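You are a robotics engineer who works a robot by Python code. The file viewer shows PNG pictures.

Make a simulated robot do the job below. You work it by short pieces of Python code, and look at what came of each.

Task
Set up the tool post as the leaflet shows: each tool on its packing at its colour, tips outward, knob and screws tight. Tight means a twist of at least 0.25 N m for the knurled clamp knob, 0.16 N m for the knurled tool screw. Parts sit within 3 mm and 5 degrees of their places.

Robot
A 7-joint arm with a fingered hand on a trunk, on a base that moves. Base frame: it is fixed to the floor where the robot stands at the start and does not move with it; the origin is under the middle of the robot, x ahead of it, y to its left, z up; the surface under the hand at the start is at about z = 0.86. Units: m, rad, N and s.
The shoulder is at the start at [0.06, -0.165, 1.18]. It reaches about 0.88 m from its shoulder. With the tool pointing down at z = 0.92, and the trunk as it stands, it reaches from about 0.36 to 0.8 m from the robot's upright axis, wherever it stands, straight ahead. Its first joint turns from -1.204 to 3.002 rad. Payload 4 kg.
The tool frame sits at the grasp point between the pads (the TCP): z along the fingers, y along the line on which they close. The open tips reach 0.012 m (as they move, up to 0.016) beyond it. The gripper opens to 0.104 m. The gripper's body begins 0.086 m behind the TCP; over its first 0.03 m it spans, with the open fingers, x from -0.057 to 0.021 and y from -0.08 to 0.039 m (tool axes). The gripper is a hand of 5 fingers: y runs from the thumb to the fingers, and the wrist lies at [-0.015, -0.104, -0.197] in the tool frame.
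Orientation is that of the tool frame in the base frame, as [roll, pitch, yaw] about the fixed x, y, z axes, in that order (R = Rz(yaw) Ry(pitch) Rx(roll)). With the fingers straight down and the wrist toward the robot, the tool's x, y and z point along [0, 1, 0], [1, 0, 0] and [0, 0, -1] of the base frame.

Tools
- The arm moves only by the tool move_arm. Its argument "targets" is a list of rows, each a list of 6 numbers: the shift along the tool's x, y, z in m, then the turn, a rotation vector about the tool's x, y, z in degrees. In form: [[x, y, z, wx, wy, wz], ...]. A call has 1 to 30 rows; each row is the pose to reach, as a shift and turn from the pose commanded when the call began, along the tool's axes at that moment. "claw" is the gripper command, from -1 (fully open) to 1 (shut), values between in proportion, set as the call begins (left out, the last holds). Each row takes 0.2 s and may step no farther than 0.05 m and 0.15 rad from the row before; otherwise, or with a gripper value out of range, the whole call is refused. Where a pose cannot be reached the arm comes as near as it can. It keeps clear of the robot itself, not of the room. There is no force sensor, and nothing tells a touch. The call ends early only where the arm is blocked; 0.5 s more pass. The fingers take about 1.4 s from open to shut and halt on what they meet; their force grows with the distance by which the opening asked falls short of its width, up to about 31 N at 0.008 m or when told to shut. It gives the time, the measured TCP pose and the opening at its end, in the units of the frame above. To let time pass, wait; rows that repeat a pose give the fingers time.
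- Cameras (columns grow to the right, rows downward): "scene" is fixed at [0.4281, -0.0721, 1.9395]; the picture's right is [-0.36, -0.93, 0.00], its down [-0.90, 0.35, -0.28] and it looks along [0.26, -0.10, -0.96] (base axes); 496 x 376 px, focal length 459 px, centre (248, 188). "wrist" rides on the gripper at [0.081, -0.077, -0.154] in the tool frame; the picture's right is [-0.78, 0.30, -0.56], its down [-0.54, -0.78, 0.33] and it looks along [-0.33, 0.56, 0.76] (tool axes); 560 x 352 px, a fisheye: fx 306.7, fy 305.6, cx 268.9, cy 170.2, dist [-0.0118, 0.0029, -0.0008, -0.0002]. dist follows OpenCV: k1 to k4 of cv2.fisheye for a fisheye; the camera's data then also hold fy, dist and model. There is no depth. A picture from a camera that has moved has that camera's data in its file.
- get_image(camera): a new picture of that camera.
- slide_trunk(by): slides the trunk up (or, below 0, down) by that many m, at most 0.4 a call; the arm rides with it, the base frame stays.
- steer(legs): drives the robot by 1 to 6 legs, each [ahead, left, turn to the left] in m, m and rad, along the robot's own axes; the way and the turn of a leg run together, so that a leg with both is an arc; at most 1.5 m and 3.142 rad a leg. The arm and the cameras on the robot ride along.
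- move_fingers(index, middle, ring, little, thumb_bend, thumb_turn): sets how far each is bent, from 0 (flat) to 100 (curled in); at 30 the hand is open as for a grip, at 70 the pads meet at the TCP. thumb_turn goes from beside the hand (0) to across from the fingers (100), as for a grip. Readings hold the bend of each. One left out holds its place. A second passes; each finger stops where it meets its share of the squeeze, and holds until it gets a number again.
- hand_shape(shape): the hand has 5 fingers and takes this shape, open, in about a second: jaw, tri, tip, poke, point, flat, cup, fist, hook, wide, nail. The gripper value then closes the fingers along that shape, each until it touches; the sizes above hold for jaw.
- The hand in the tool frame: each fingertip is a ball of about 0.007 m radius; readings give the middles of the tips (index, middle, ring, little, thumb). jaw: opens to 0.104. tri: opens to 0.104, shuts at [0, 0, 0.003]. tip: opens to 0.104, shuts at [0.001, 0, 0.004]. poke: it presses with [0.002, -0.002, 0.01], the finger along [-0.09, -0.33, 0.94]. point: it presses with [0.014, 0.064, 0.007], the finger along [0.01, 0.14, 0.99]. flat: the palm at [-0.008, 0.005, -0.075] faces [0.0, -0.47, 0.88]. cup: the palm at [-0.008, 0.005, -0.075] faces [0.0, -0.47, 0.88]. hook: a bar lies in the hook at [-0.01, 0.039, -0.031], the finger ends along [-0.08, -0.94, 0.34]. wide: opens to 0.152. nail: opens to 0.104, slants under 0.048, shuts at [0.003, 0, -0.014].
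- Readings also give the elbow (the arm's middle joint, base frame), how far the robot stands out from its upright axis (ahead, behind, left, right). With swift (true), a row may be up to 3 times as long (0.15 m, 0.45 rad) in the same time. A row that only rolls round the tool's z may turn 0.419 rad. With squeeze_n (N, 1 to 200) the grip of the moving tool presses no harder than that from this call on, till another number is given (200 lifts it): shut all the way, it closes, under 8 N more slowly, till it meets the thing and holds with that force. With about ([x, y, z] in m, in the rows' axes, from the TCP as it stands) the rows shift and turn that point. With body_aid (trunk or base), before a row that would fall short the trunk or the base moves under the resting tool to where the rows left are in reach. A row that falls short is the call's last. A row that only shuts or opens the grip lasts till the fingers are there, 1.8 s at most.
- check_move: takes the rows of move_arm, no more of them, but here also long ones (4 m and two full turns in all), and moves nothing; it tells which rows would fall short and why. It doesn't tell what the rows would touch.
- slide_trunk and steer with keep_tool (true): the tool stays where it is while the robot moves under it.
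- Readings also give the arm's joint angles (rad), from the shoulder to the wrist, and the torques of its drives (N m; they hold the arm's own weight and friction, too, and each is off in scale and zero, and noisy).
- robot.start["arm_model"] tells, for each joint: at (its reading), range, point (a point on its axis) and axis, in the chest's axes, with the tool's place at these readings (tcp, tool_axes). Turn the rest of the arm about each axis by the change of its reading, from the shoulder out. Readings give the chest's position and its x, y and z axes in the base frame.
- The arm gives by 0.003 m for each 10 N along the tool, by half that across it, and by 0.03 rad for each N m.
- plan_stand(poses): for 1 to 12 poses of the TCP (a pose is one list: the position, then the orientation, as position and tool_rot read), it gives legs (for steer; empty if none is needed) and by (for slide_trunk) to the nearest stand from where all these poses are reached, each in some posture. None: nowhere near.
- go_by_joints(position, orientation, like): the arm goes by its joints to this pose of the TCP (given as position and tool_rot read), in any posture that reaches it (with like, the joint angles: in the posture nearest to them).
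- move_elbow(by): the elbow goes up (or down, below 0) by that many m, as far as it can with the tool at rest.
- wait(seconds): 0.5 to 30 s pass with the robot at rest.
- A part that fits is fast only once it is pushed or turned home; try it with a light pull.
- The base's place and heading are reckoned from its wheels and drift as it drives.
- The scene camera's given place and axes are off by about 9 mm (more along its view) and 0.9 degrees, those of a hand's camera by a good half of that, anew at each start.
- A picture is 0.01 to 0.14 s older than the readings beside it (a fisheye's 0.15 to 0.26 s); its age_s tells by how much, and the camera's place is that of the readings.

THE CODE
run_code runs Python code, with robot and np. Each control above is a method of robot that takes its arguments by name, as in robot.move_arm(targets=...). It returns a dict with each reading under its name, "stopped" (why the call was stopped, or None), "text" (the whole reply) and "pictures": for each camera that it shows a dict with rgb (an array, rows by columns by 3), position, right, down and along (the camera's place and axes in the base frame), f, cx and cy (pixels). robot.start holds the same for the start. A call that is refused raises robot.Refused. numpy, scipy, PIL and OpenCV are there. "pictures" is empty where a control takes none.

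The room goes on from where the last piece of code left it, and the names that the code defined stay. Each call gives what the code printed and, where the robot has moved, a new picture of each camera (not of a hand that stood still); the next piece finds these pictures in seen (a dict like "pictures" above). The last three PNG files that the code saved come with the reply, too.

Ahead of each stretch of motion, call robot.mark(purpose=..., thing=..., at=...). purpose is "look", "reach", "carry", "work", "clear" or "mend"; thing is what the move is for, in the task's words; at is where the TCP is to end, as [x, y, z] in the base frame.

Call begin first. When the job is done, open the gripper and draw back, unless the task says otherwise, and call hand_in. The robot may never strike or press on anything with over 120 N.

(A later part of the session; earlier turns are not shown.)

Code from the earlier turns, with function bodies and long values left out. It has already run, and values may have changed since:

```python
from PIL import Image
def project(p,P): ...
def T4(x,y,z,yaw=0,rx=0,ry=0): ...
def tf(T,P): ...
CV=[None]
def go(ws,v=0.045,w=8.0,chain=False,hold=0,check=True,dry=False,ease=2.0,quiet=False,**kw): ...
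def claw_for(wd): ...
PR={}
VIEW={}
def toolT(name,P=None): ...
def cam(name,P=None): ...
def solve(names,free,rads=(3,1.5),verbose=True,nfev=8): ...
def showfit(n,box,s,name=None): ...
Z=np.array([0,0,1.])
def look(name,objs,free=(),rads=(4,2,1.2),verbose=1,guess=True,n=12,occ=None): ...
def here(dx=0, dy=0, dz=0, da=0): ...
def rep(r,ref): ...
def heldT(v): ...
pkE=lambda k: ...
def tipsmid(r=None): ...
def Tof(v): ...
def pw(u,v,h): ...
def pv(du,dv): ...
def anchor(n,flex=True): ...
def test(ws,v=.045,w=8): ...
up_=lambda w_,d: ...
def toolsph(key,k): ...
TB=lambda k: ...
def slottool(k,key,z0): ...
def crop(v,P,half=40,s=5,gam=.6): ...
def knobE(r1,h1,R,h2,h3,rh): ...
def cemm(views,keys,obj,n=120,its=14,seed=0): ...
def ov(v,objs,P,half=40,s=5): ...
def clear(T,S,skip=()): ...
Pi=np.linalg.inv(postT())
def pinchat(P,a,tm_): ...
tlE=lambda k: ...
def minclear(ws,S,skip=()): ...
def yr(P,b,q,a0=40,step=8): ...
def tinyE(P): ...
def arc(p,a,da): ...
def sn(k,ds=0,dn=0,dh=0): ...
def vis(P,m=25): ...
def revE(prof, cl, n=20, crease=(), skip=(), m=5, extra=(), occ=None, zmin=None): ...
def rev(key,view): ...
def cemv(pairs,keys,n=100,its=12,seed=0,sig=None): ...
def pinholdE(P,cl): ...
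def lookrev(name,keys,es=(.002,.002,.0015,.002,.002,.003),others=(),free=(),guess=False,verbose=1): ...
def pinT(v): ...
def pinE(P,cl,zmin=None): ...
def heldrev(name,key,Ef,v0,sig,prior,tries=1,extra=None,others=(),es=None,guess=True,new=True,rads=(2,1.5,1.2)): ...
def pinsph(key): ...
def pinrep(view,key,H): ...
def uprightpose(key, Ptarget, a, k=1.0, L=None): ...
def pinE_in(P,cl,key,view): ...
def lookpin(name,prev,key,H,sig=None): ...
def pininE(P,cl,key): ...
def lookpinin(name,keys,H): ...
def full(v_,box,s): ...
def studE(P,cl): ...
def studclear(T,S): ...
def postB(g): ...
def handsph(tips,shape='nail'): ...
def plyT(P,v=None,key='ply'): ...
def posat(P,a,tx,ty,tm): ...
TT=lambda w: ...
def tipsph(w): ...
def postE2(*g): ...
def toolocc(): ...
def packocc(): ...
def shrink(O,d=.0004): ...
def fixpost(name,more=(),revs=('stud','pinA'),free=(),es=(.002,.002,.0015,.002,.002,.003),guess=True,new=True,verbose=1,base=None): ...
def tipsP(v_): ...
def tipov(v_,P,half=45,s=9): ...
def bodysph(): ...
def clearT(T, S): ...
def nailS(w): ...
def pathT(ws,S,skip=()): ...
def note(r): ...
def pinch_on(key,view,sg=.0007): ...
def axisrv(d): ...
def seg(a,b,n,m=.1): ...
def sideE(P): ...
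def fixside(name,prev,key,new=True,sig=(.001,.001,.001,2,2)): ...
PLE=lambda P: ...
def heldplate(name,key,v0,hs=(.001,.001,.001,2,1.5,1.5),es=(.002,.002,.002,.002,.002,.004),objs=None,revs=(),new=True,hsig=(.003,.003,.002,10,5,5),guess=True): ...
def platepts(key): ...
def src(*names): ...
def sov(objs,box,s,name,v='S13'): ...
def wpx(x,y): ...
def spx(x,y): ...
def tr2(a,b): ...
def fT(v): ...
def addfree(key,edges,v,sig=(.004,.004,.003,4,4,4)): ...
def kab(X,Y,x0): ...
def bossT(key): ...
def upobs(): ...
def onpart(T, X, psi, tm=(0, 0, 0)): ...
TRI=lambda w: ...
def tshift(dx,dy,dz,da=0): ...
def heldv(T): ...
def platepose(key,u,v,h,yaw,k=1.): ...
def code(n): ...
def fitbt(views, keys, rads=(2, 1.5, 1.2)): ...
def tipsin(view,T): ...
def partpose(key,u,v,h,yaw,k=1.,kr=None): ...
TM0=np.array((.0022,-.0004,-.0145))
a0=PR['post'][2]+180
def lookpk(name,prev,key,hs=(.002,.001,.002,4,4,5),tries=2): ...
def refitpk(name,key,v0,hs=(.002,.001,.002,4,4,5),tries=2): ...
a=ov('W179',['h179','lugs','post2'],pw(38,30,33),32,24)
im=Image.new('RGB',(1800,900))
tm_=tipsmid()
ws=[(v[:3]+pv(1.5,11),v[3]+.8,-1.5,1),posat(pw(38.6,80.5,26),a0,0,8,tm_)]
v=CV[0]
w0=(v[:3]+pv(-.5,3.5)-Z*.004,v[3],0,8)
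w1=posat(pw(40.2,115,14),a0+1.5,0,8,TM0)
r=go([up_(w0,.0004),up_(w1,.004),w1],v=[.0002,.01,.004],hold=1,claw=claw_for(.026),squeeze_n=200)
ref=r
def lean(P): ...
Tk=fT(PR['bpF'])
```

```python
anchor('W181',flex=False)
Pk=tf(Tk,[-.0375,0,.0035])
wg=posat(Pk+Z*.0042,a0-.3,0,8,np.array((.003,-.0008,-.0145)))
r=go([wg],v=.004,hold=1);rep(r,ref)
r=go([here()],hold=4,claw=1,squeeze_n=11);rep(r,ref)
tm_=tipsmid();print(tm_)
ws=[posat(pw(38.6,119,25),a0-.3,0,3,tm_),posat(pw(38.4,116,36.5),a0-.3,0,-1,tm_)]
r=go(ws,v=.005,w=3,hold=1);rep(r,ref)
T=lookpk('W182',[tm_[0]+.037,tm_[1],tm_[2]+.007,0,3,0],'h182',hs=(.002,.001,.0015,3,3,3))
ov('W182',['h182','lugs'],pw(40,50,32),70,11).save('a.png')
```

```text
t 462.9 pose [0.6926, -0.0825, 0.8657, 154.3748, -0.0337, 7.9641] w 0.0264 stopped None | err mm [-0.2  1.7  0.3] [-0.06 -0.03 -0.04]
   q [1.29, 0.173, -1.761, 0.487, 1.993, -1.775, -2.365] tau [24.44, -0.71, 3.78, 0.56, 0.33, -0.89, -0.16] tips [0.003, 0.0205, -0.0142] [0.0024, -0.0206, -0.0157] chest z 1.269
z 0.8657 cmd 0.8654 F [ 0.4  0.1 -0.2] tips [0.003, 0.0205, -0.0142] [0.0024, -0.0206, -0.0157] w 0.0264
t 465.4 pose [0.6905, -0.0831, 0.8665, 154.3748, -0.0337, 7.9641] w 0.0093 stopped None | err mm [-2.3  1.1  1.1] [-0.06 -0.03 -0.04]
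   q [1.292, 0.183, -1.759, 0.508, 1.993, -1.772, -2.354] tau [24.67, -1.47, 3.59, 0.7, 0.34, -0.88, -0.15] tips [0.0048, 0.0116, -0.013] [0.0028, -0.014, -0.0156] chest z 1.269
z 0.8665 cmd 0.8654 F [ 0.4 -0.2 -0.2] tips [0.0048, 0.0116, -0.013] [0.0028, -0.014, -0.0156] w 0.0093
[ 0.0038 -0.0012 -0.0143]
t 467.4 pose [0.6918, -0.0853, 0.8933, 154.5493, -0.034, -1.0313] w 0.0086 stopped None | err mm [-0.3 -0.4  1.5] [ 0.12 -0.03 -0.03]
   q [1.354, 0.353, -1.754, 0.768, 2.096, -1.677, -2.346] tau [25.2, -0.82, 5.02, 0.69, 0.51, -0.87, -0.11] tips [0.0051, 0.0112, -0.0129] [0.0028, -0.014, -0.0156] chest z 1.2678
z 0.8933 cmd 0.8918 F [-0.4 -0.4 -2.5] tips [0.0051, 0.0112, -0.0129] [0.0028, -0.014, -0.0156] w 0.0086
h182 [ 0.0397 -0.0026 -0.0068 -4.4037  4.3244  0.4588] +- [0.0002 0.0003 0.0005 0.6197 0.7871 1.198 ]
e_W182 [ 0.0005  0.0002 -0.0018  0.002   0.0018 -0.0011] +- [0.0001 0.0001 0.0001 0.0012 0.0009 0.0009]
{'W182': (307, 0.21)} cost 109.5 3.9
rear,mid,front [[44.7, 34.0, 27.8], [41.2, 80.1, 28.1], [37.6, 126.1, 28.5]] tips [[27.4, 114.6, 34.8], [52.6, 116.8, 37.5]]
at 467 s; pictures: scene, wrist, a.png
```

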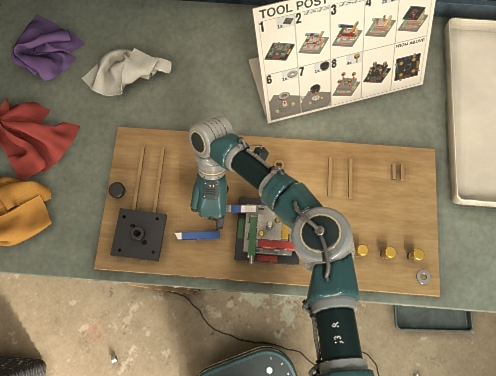

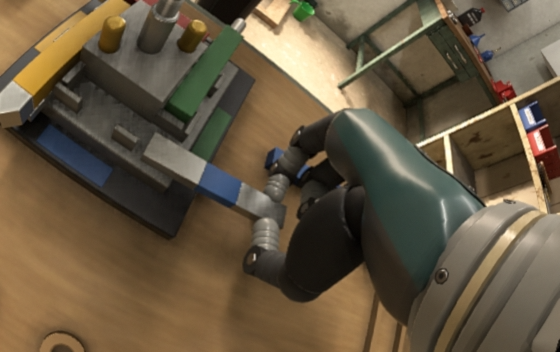

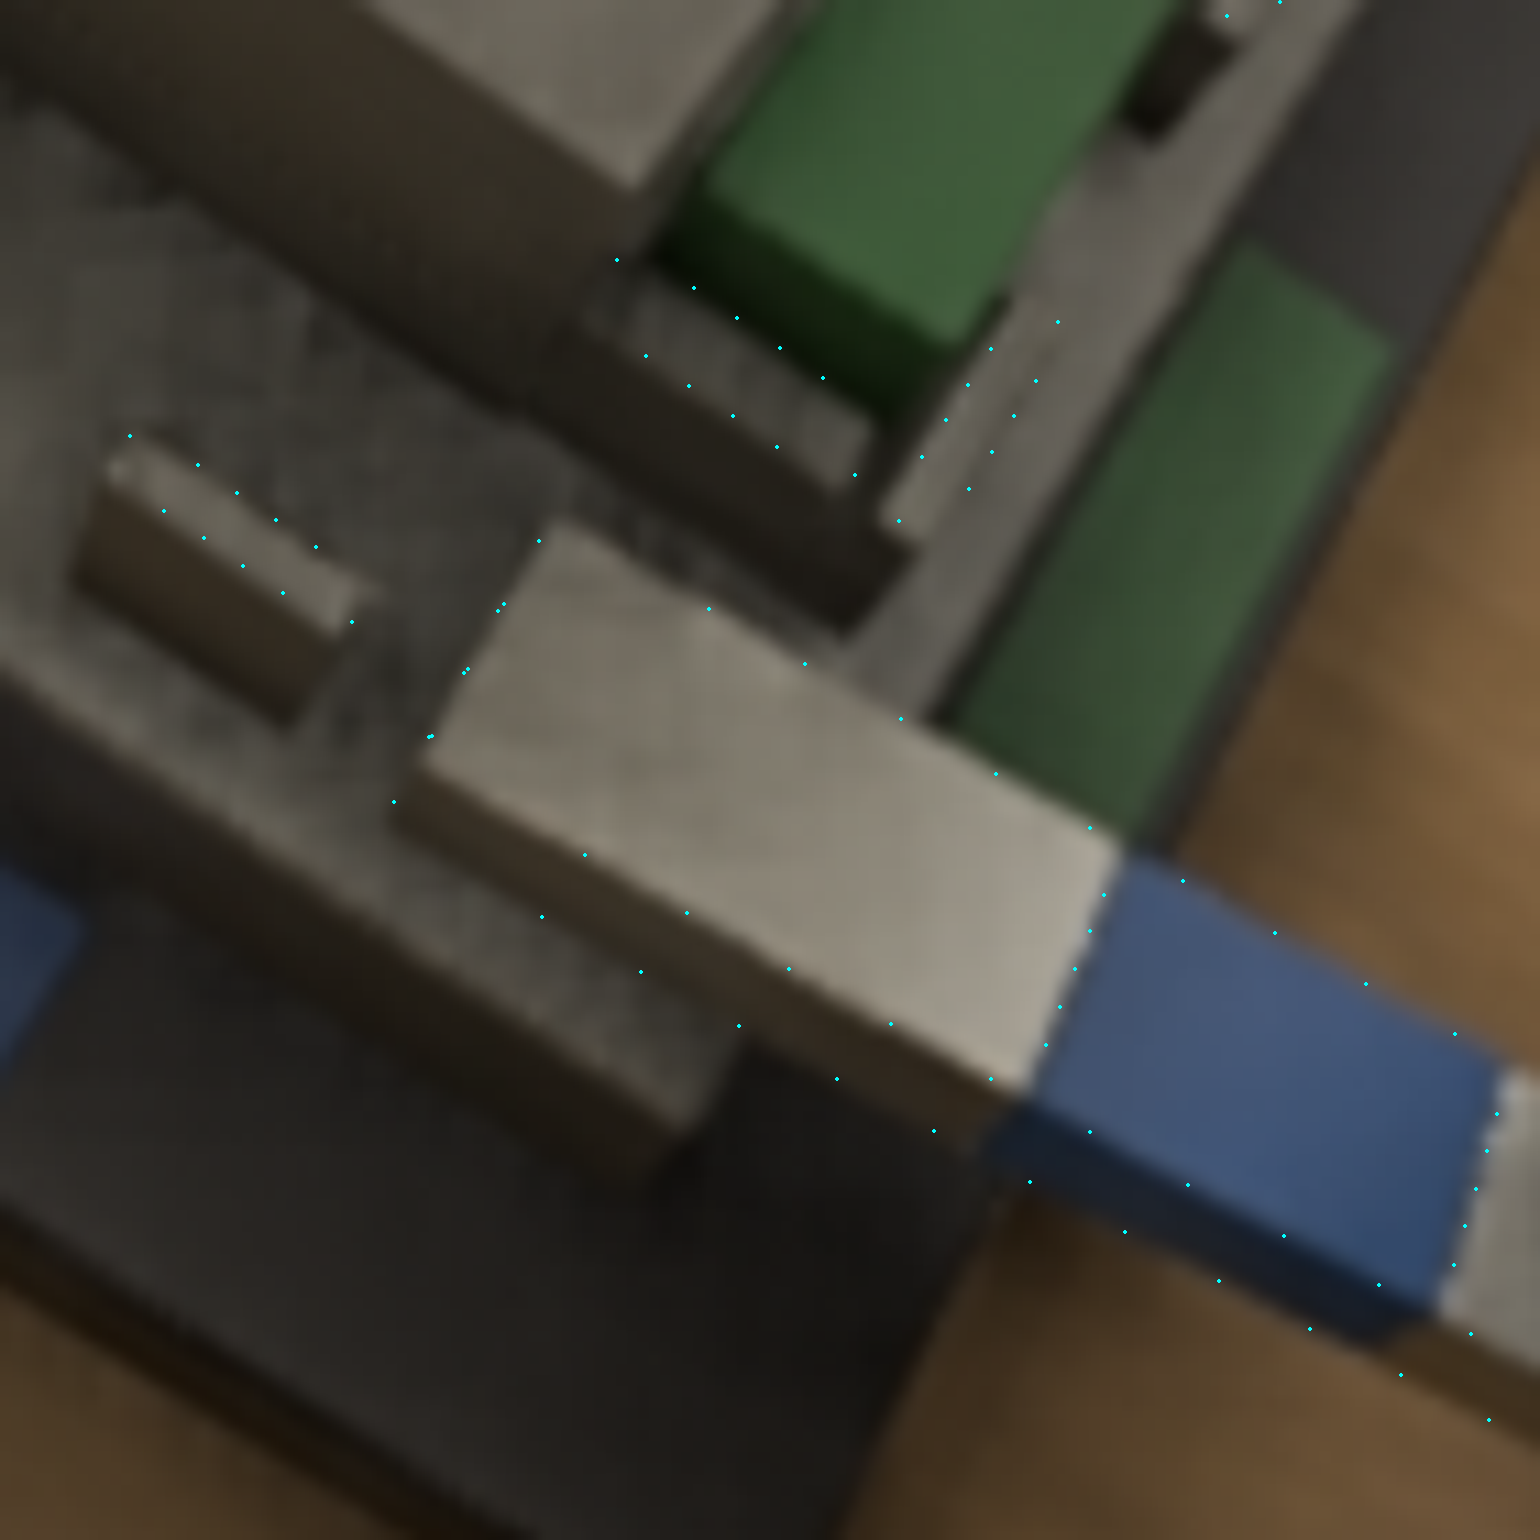

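```python
anchor('W182',flex=False)
def pkgo(key,ur,vr,yaw,dh=0,tx=None,ty=None):
    # rear end to (ur,vr), heading yaw; the hand keeps its tilt and height
    v=CV[0].copy()
    if tx is not None: v[4]=tx
    if ty is not None: v[5]=ty
    for i in range(3):
        T=Pi@Tof(v)@heldT(PR[key]);v[3]+=yaw-np.degrees(np.arctan2(T[1,0],T[0,0]))
        T=Pi@Tof(v)@heldT(PR[key]);q=tf(T,[.0462,0,.0037])*1000;v[:3]+=pv(ur-q[0],vr-q[1])
    return (v[:3]+Z*dh/1000,v[3],v[4],v[5])
g=pkgo('h182',37.7,31.5,-90,dh=.5,tx=-2.5);print(g)
r=go([g],v=.003,w=2,hold=1);rep(r,ref)
T=lookpk('W183','h182','h183',hs=(.001,.001,.001,2,2,2),tries=1);print(tf(T,[.0462,0,.0037])*1000)
ov('W183',['h183','lugs'],pw(40,35,32),45,17).save('a.png')
```

```text
(array([ 0.6919, -0.0874,  0.892 ]), np.float64(150.33271875577577), np.float64(-2.5), np.float64(-0.8872351861155766))
t 468.7 pose [0.6908, -0.0872, 0.8912, 150.3285, -2.0391, -1.0888] w 0.0093 stopped None | err mm [-1.1  0.2 -0.8] [-0.    0.46 -0.2 ]
   q [1.335, 0.351, -1.73, 0.726, 2.124, -1.686, -2.318] tau [25.33, -1.4, 5.01, 1.33, 0.54, -0.87, -0.07] tips [0.0024, 0.0104, -0.0138] [0.0038, -0.0153, -0.0148] chest z 1.2678
z 0.8912 cmd 0.892 F [ 0.1 -0.9 -2.2] tips [0.0024, 0.0104, -0.0138] [0.0038, -0.0153, -0.0148] w 0.0093
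h183 [ 0.0397 -0.0011 -0.0073 -2.4271  0.0234  1.7765] +- [0.0002 0.0003 0.0005 0.6413 0.832  1.1658]
e_W183 [-0.0009  0.0007 -0.0003  0.0009 -0.0003 -0.0019] +- [0.0001 0.0001 0.0001 0.0011 0.0009 0.0008]
{'W183': (309, 0.2)} cost 112.9 2.1
rear,mid,front [[36.3, 33.0, 27.8], [37.6, 79.2, 27.3], [38.9, 125.4, 26.8]] tips [[29.0, 117.1, 34.9], [54.5, 113.8, 34.9]]
[36.389  33.0225 31.467 ]
at 469 s; pictures: scene, wrist, a.png
```

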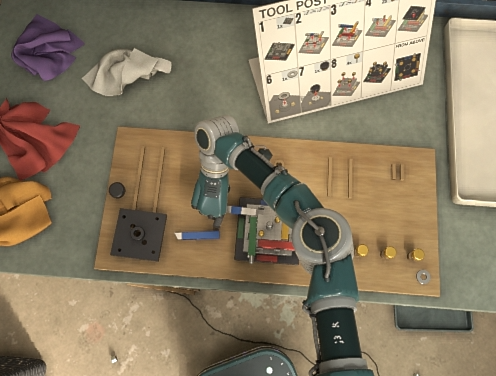

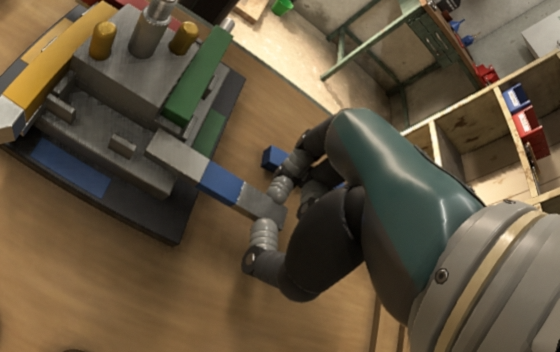

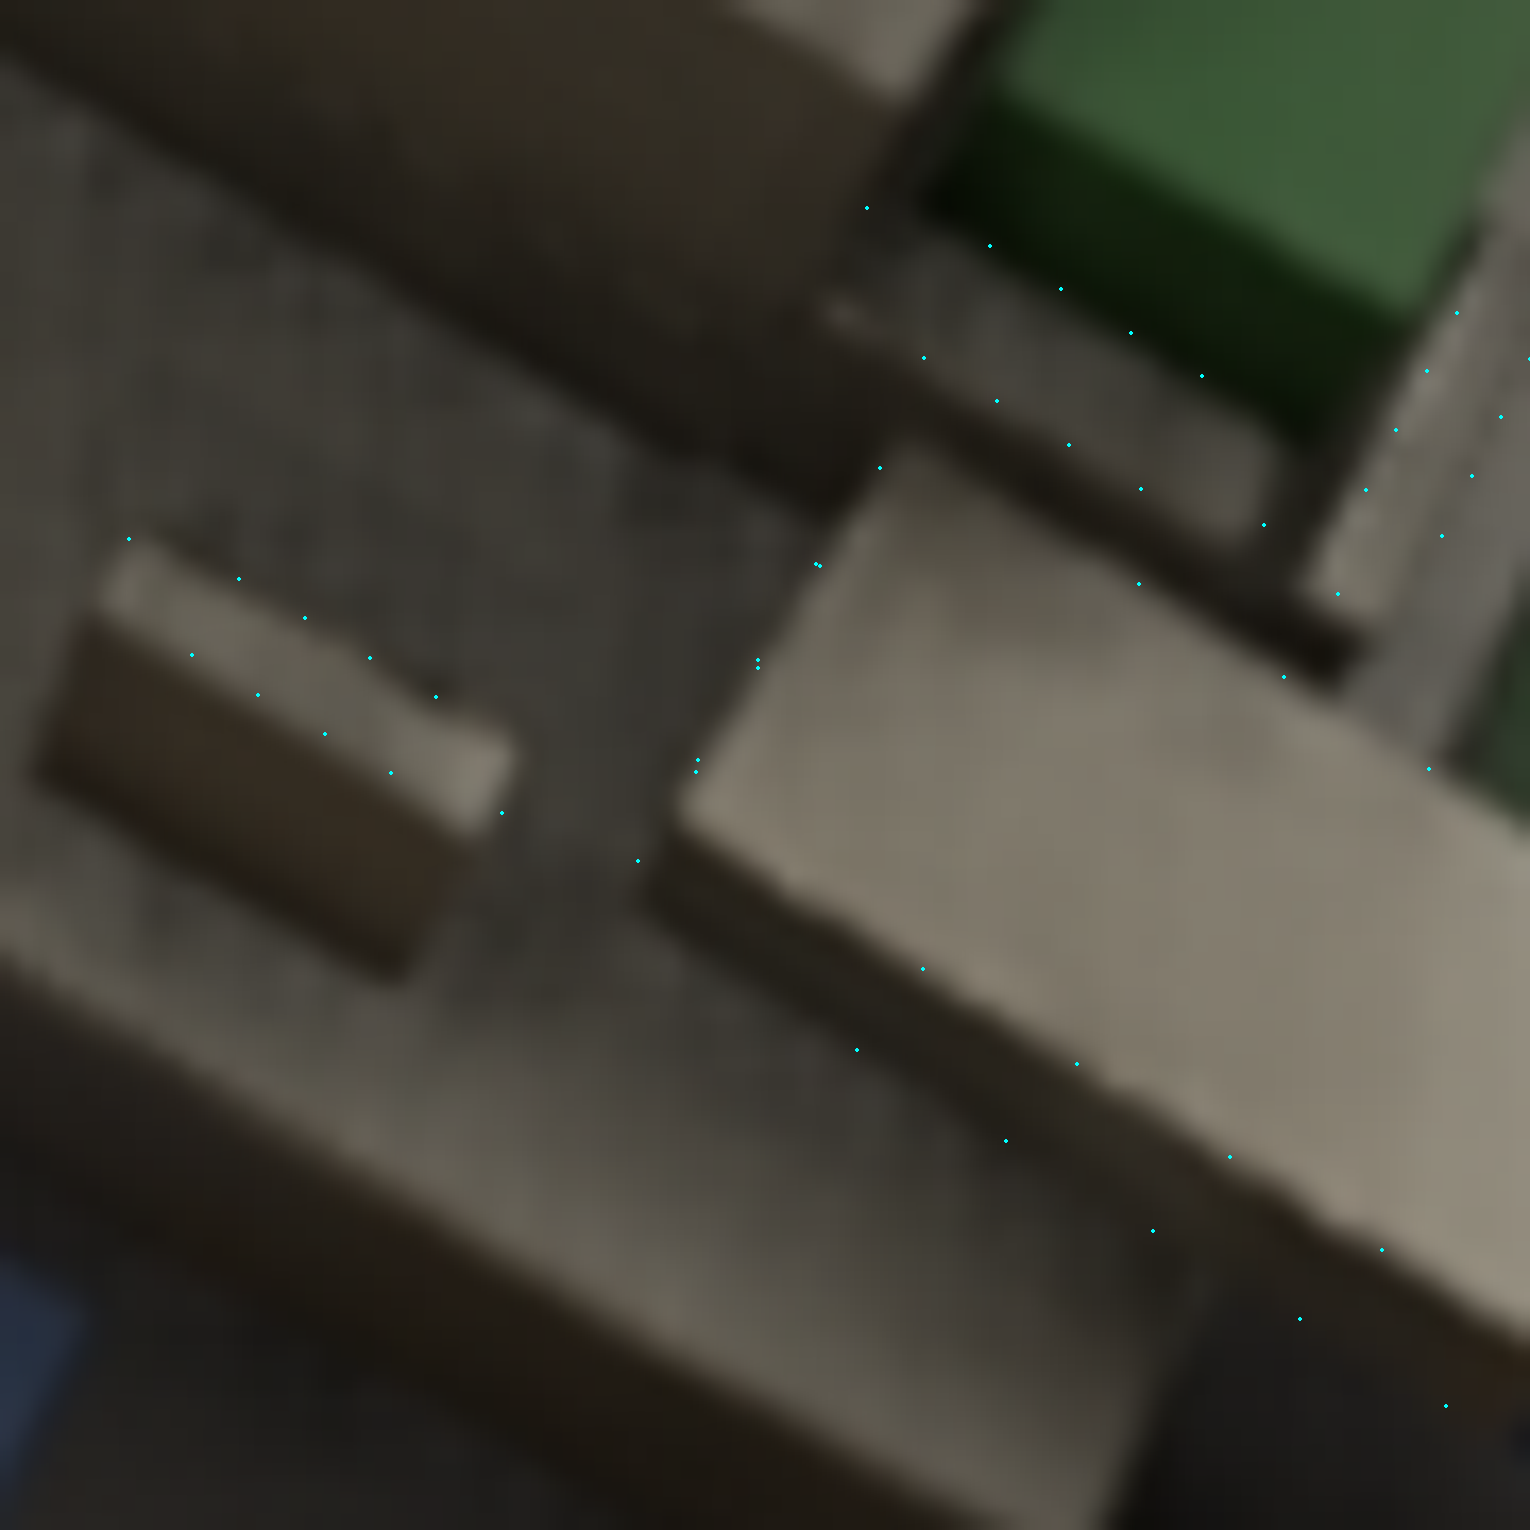

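```python
anchor('W183',flex=False)
g=pkgo('h183',37.7,30.3,-90.8,dh=.5);g2=pkgo('h183',37.7,24,-90.8,dh=.5)
r=go([g,g2],v=[.001,.003],w=.5,hold=1);rep(r,ref)
T=lookpk('W184','h183','h184',hs=(.002,.001,.001,2,2,2),tries=1);print(tf(T,[.0462,0,.0037])*1000)
ov('W184',['h184','lugs'],pw(40,35,32),45,17).save('a.png')
```

```text
t 470.4 pose [0.6877, -0.092, 0.892, 151.0766, -2.1536, -1.2035] w 0.0093 stopped None | err mm [-1.9  2.8  1.2] [-0.39 -0.12 -0.12]
   q [1.337, 0.377, -1.726, 0.761, 2.117, -1.686, -2.32] tau [23.98, 1.33, 4.11, 0.98, 0.14, -1.67, 0.0] tips [0.0024, 0.0104, -0.0138] [0.003, -0.0151, -0.015] chest z 1.2681
z 0.892 cmd 0.8908 F [ 2.8  2.5 -2.5] tips [0.0024, 0.0104, -0.0138] [0.003, -0.0151, -0.015] w 0.0093
h184 [ 0.0389 -0.0012 -0.0069 -2.7859  0.0699  1.4309] +- [0.0002 0.0003 0.0005 0.6186 0.8054 1.1532]
e_W184 [ 0.0004  0.0004 -0.0004  0.001  -0.0002  0.0001] +- [0.0001 0.0001 0.0001 0.0011 0.0008 0.0008]
{'W184': (313, 0.2)} cost 104.0 0.4
rear,mid,front [[36.6, 27.9, 28.2], [37.1, 74.1, 28.1], [37.6, 120.2, 28.0]] tips [[27.9, 111.0, 36.2], [53.4, 108.8, 36.4]]
[36.7342 27.8587 31.9165]
at 470 s; pictures: scene, wrist, a.png
```

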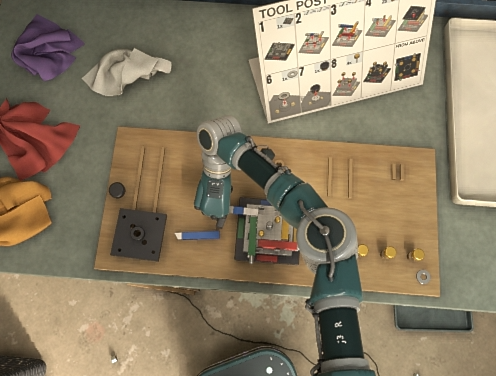

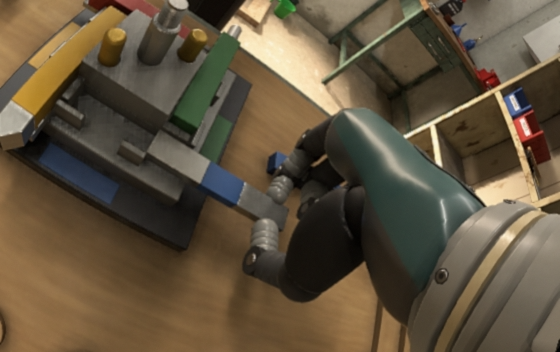

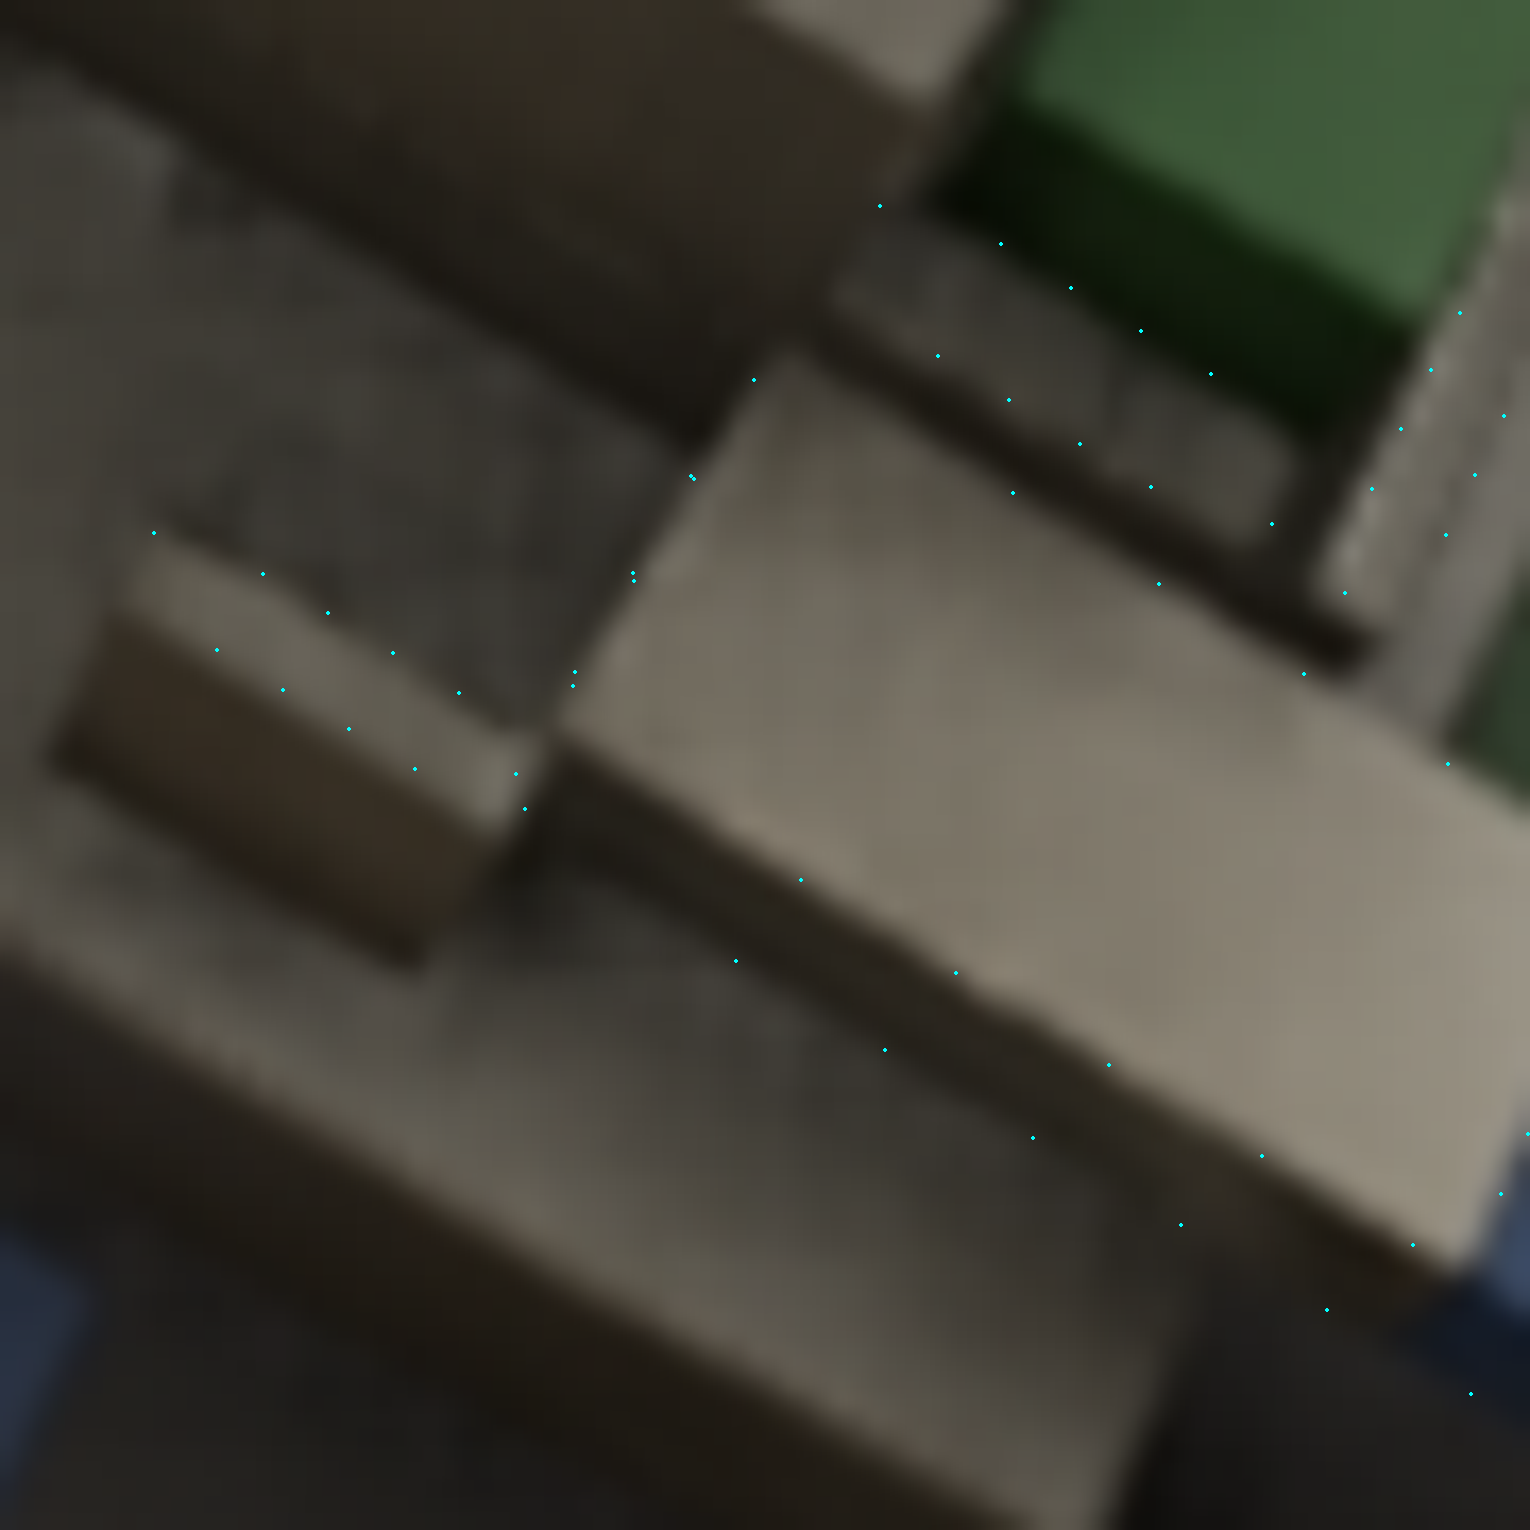

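```python
Pl=pw(47,21,33)
cands=[]
for v_ in VIEW:
    if not v_.startswith('W'): continue
    try:
        c=cam(v_);uv=project(c,Pl);d=tf(Pi,c['position'])-tf(Pi,Pl)
        if 15<uv[0]<545 and 15<uv[1]<337: cands.append((v_,(d*1000).round(0),uv.round(0)))
    except Exception as e: pass
for x in cands: 
    if np.linalg.norm(x[1])<330 and (int(x[0][1:])<68 or int(x[0][1:])>160): print(x)
```

```text
('W3', array([-78., -97., 260.]), array([202., 217.]))
('W10', array([-26., 104., 214.]), array([120., 137.]))
('W11', array([-33.,  98., 192.]), array([116., 127.]))
('W12', array([-33.,  99., 153.]), array([126.,  96.]))
('W13', array([-30., 100., 148.]), array([133.,  93.]))
('W23', array([-168.,    3.,  190.]), array([193.,  86.]))
('W24', array([-59., -77., 172.]), array([ 86., 182.]))
('W25', array([-62., -69., 156.]), array([ 88., 177.]))
('W26', array([-62., -74., 167.]), array([ 88., 180.]))
('W35', array([ -50., -256.,  132.]), array([299.,  19.]))
('W36', array([ -52., -253.,  123.]), array([304.,  15.]))
('W37', array([ -53., -250.,  134.]), array([297.,  22.]))
('W38', array([ -53., -253.,  145.]), array([290.,  27.]))
('W39', array([-177.,   16.,  178.]), array([226.,  85.]))
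('W40', array([-170.,   15.,  177.]), array([222.,  89.]))
('W41', array([-168.,   14.,  161.]), array([230.,  80.]))
('W42', array([-170.,   16.,  159.]), array([234.,  78.]))
('W44', array([-193.,  -17.,  141.]), array([221.,  21.]))
('W51', array([ -78., -153.,  209.]), array([262., 172.]))
('W52', array([ -80., -146.,  191.]), array([271., 170.]))
('W53', array([ -80., -146.,  163.]), array([291., 157.]))
('W54', array([ -80., -147.,  161.]), array([292., 156.]))
('W55', array([ -49., -167.,  141.]), array([280.,  94.]))
('W65', array([ 79., -36., 175.]), array([196., 198.]))
('W66', array([ 69., -41., 165.]), array([194., 201.]))
('W67', array([ 67., -42., 151.]), array([204., 200.]))
('W161', array([-163.,  -33.,  260.]), array([244., 211.]))
('W169', array([ 56.,   5., 175.]), array([ 87., 182.]))
('W170', array([ 46.,  61., 169.]), array([ 85., 181.]))
('W171', array([ 49.,  35., 174.]), array([ 80., 189.]))
('W173', array([ 72.,  27., 146.]), array([120., 136.]))
('W174', array([ 70.,  29., 138.]), array([117., 133.]))
('W175', array([ 74.,  20., 148.]), array([118., 130.]))
('W176', array([ 81., -17., 144.]), array([173., 169.]))
('W177', array([ 78., -21., 144.]), array([172., 175.]))
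('W178', array([ 77., -13., 145.]), array([159., 167.]))
('W179', array([ 79., -33., 145.]), array([196., 187.]))
('W180', array([ 76.,  -3., 150.]), array([188., 175.]))
('W181', array([ 80.,  41., 136.]), array([132., 119.]))
('W182', array([ 76.,  16., 149.]), array([126., 135.]))
('W183', array([ 76.,   8., 144.]), array([123., 144.]))
('W184', array([ 76.,   3., 145.]), array([133., 150.]))
at 470 s; pictures: none, as the robot has not moved
```

```python
vs=['W12','W13','W24','W25','W53','W54']
im=Image.new('RGB',(1800,1200))
for i,v_ in enumerate(vs): im.paste(crop(v_,pw(42,15,33),30,10,.6),(600*(i%3),600*(i//3)))
im.save('a.png')
vs=['W181','W182','W173','W174','W175','W170']
im=Image.new('RGB',(1800,1200))
for i,v_ in enumerate(vs): im.paste(crop(v_,pw(47,22,33),20,15,.6),(600*(i%3),600*(i//3)))
im.save('b.png')
```

```text
at 470 s; pictures: a.png, b.png
```

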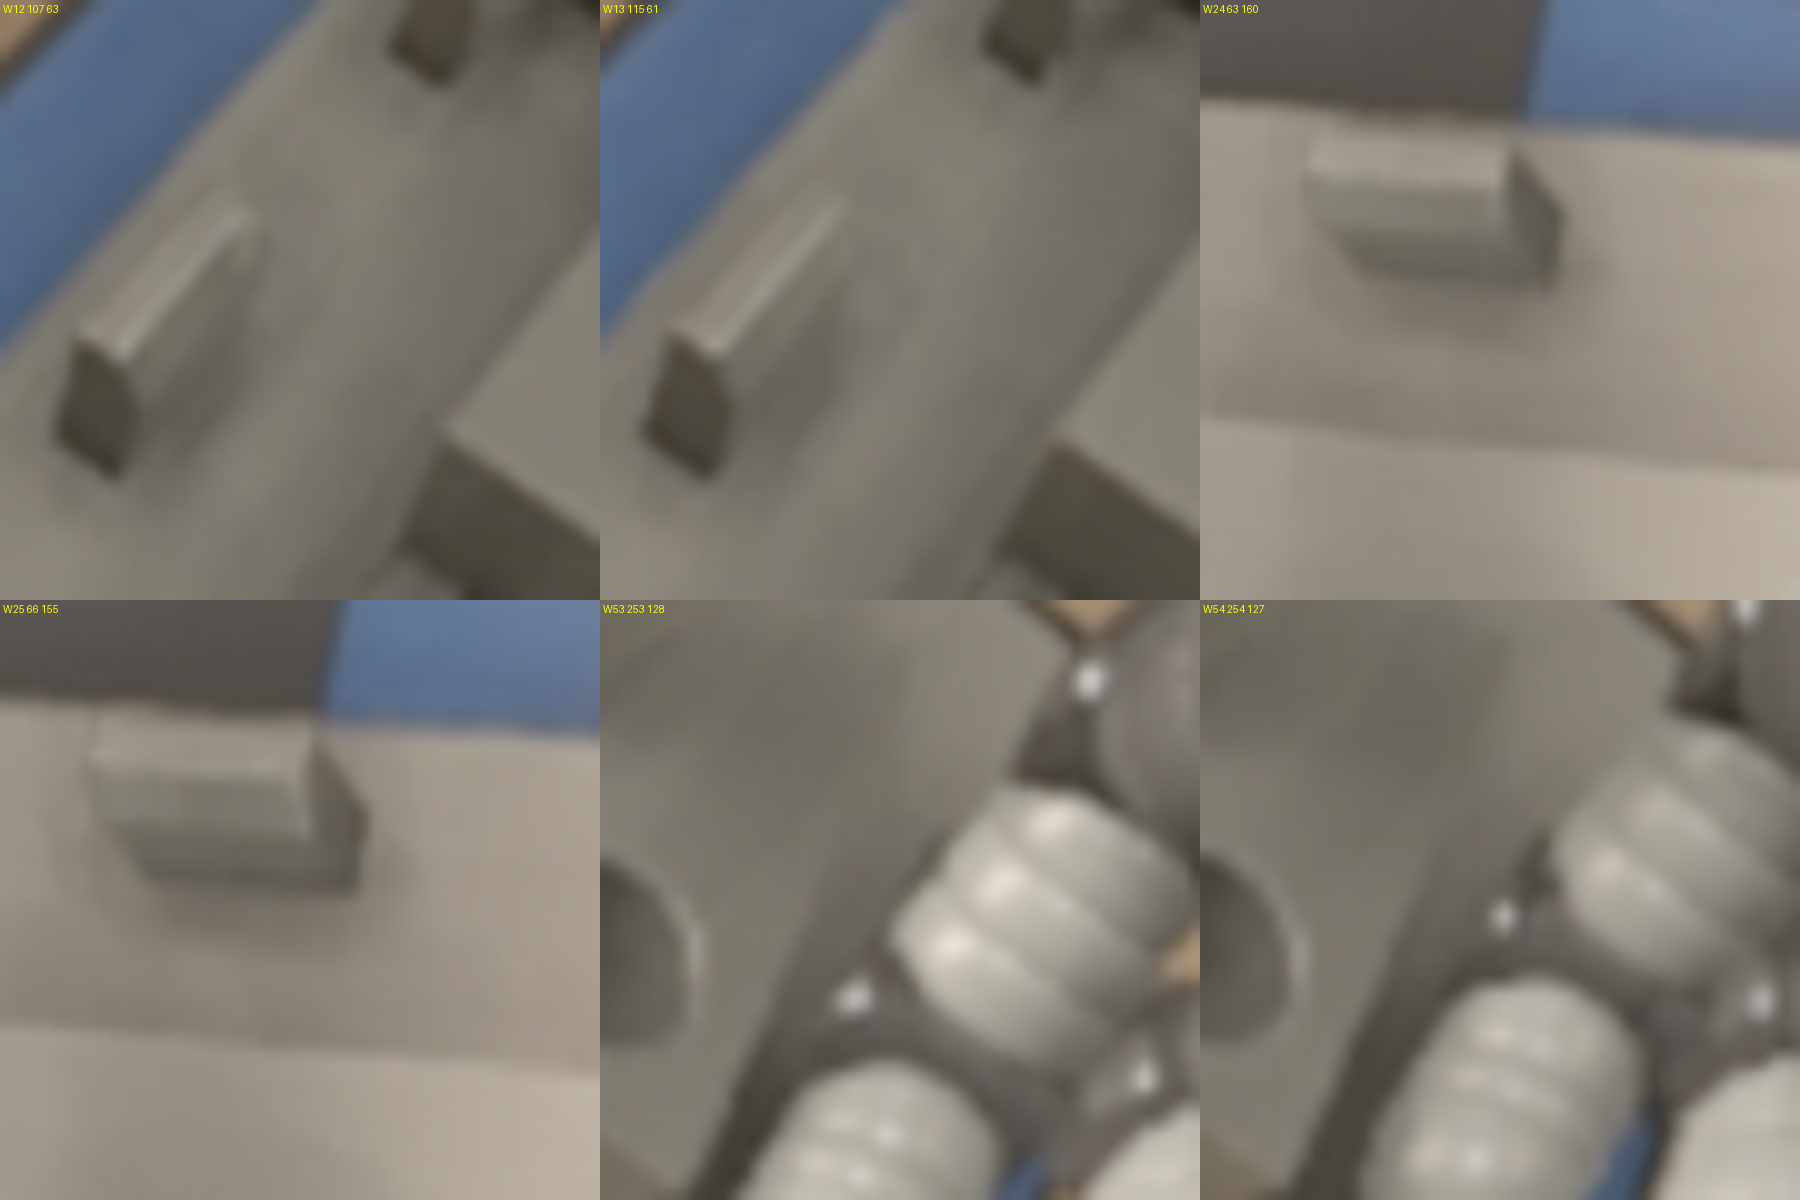

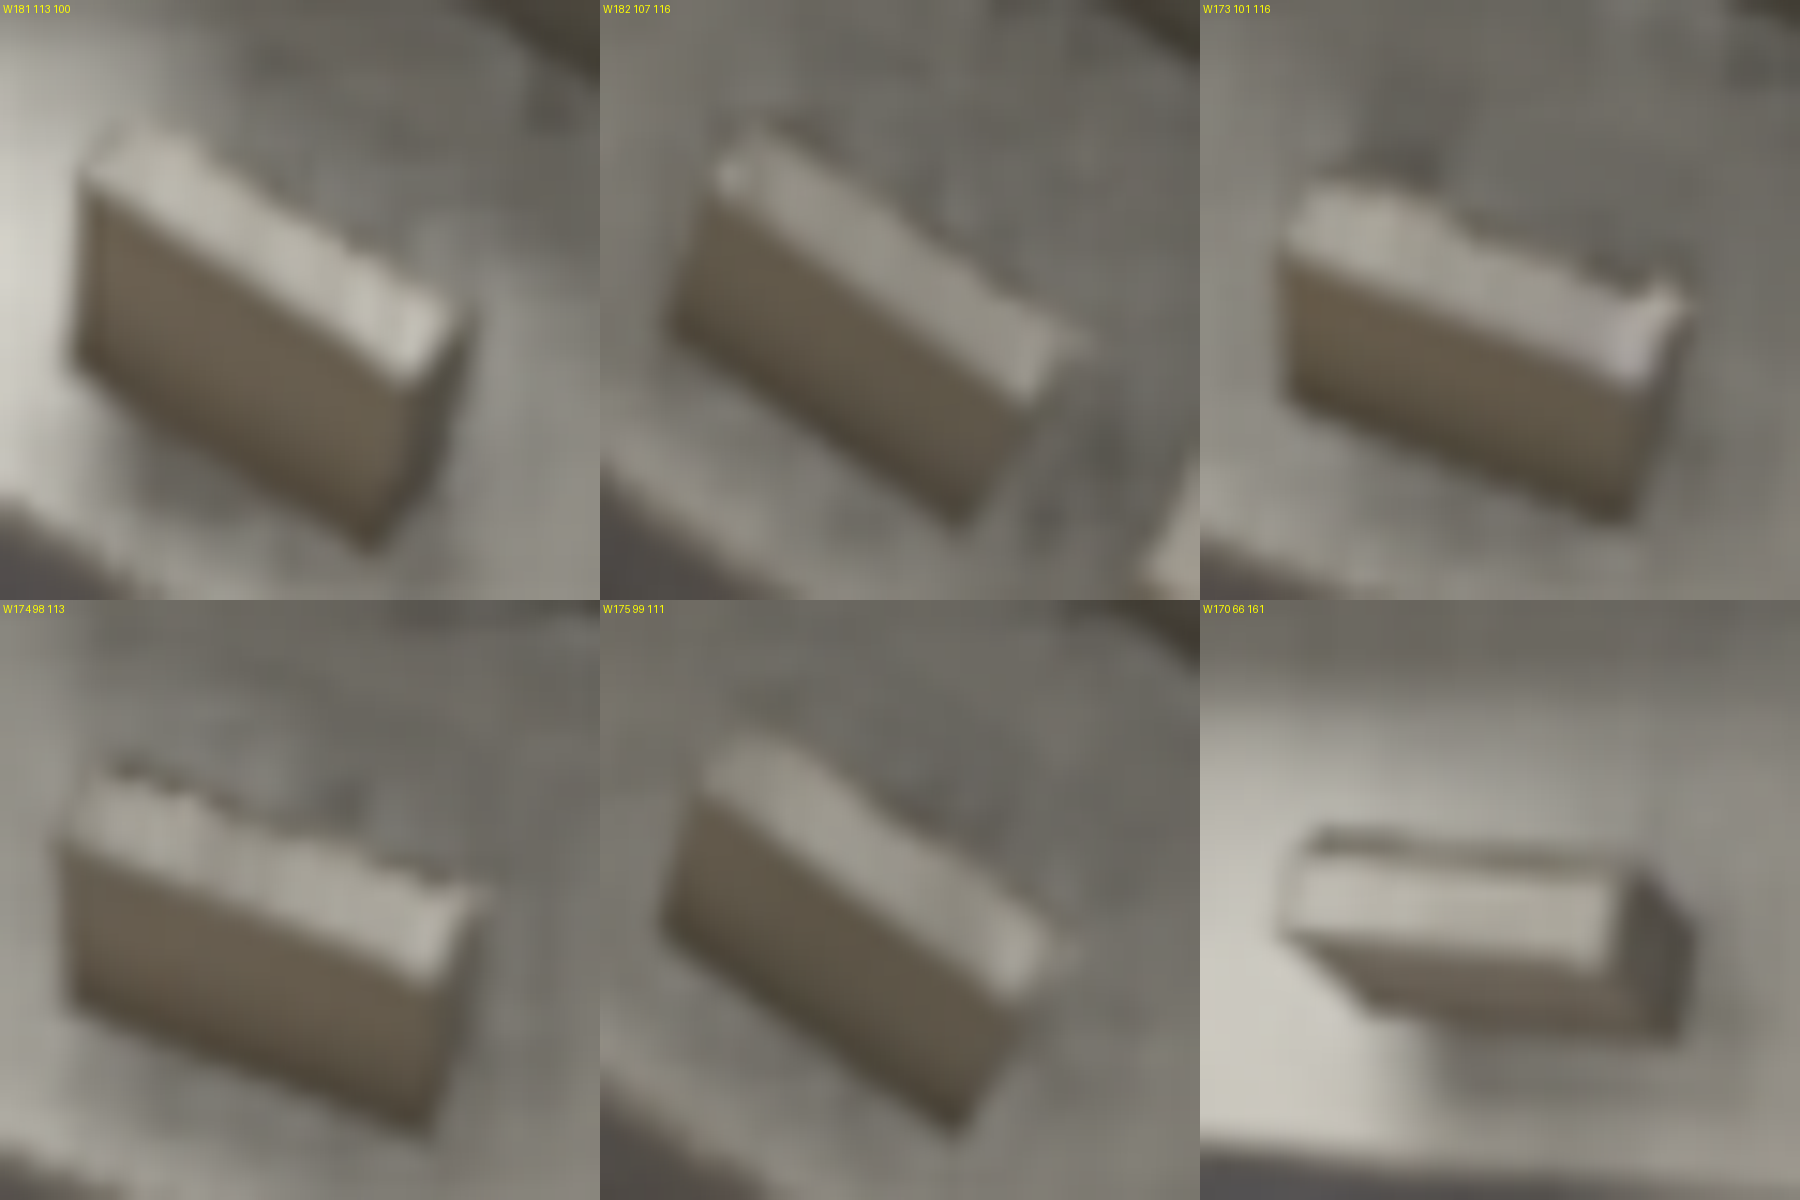

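```python
v=CV[0].copy();Tt_=toolT('W184');d=Pi[:3,:3]@(Tt_[:3,3]-v[:3])*1000;print('actual-cmd (post)',d.round(1))
anchor('W184',flex=False);CV[0][:3]+=pv(0,-min(4,max(0,d[1])))
g0=pkgo('h184',36.4,32,-90.2);g1=pkgo('h184',35.3,32,-88.5);g2=pkgo('h184',35.5,23,-88.5)
r=go([g0,g1],v=.003,w=1,hold=1);rep(r,ref)
T=lookpk('W185','h184','h185',hs=(.002,.001,.001,2,2,2),tries=1);print(tf(T,[.0462,0,.0037])*1000,np.degrees(np.arctan2(T[1,0],T[0,0])))
ov('W185',['h185','lugs'],pw(40,35,32),45,17).save('a.png')
```

```text
actual-cmd (post) [-1.2  3.   0.8]
t 472.0 pose [0.6852, -0.088, 0.8914, 153.2529, -2.5547, -0.9744] w 0.0094 stopped None | err mm [-2.3 -2.1 -0.2] [-0.17 -0.51  0.24]
   q [1.333, 0.354, -1.728, 0.747, 2.107, -1.707, -2.342] tau [24.07, -1.22, 4.96, 1.5, 0.66, -0.79, -0.07] tips [0.0024, 0.0104, -0.0138] [0.003, -0.0151, -0.015] chest z 1.2676
z 0.8914 cmd 0.8916 F [ 0.6 -1.5 -0.9] tips [0.0024, 0.0104, -0.0138] [0.003, -0.0151, -0.015] w 0.0094
h185 [ 0.0397 -0.0017 -0.0072 -3.3702 -0.1804  1.6582] +- [0.0002 0.0003 0.0005 0.628  0.8272 1.1757]
e_W185 [-0.0003 -0.0018  0.0008  0.0023 -0.0001 -0.0008] +- [0.0001 0.0001 0.0001 0.0011 0.0008 0.0008]
{'W185': (325, 0.2)} cost 113.9 3.3
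rear,mid,front [[36.8, 29.7, 28.0], [35.1, 75.9, 27.6], [33.3, 122.0, 27.2]] tips [[24.0, 113.3, 35.4], [49.6, 112.1, 35.5]]
[36.998  29.7542 31.7239] -87.80929701778967
at 472 s; pictures: scene, wrist, a.png
```

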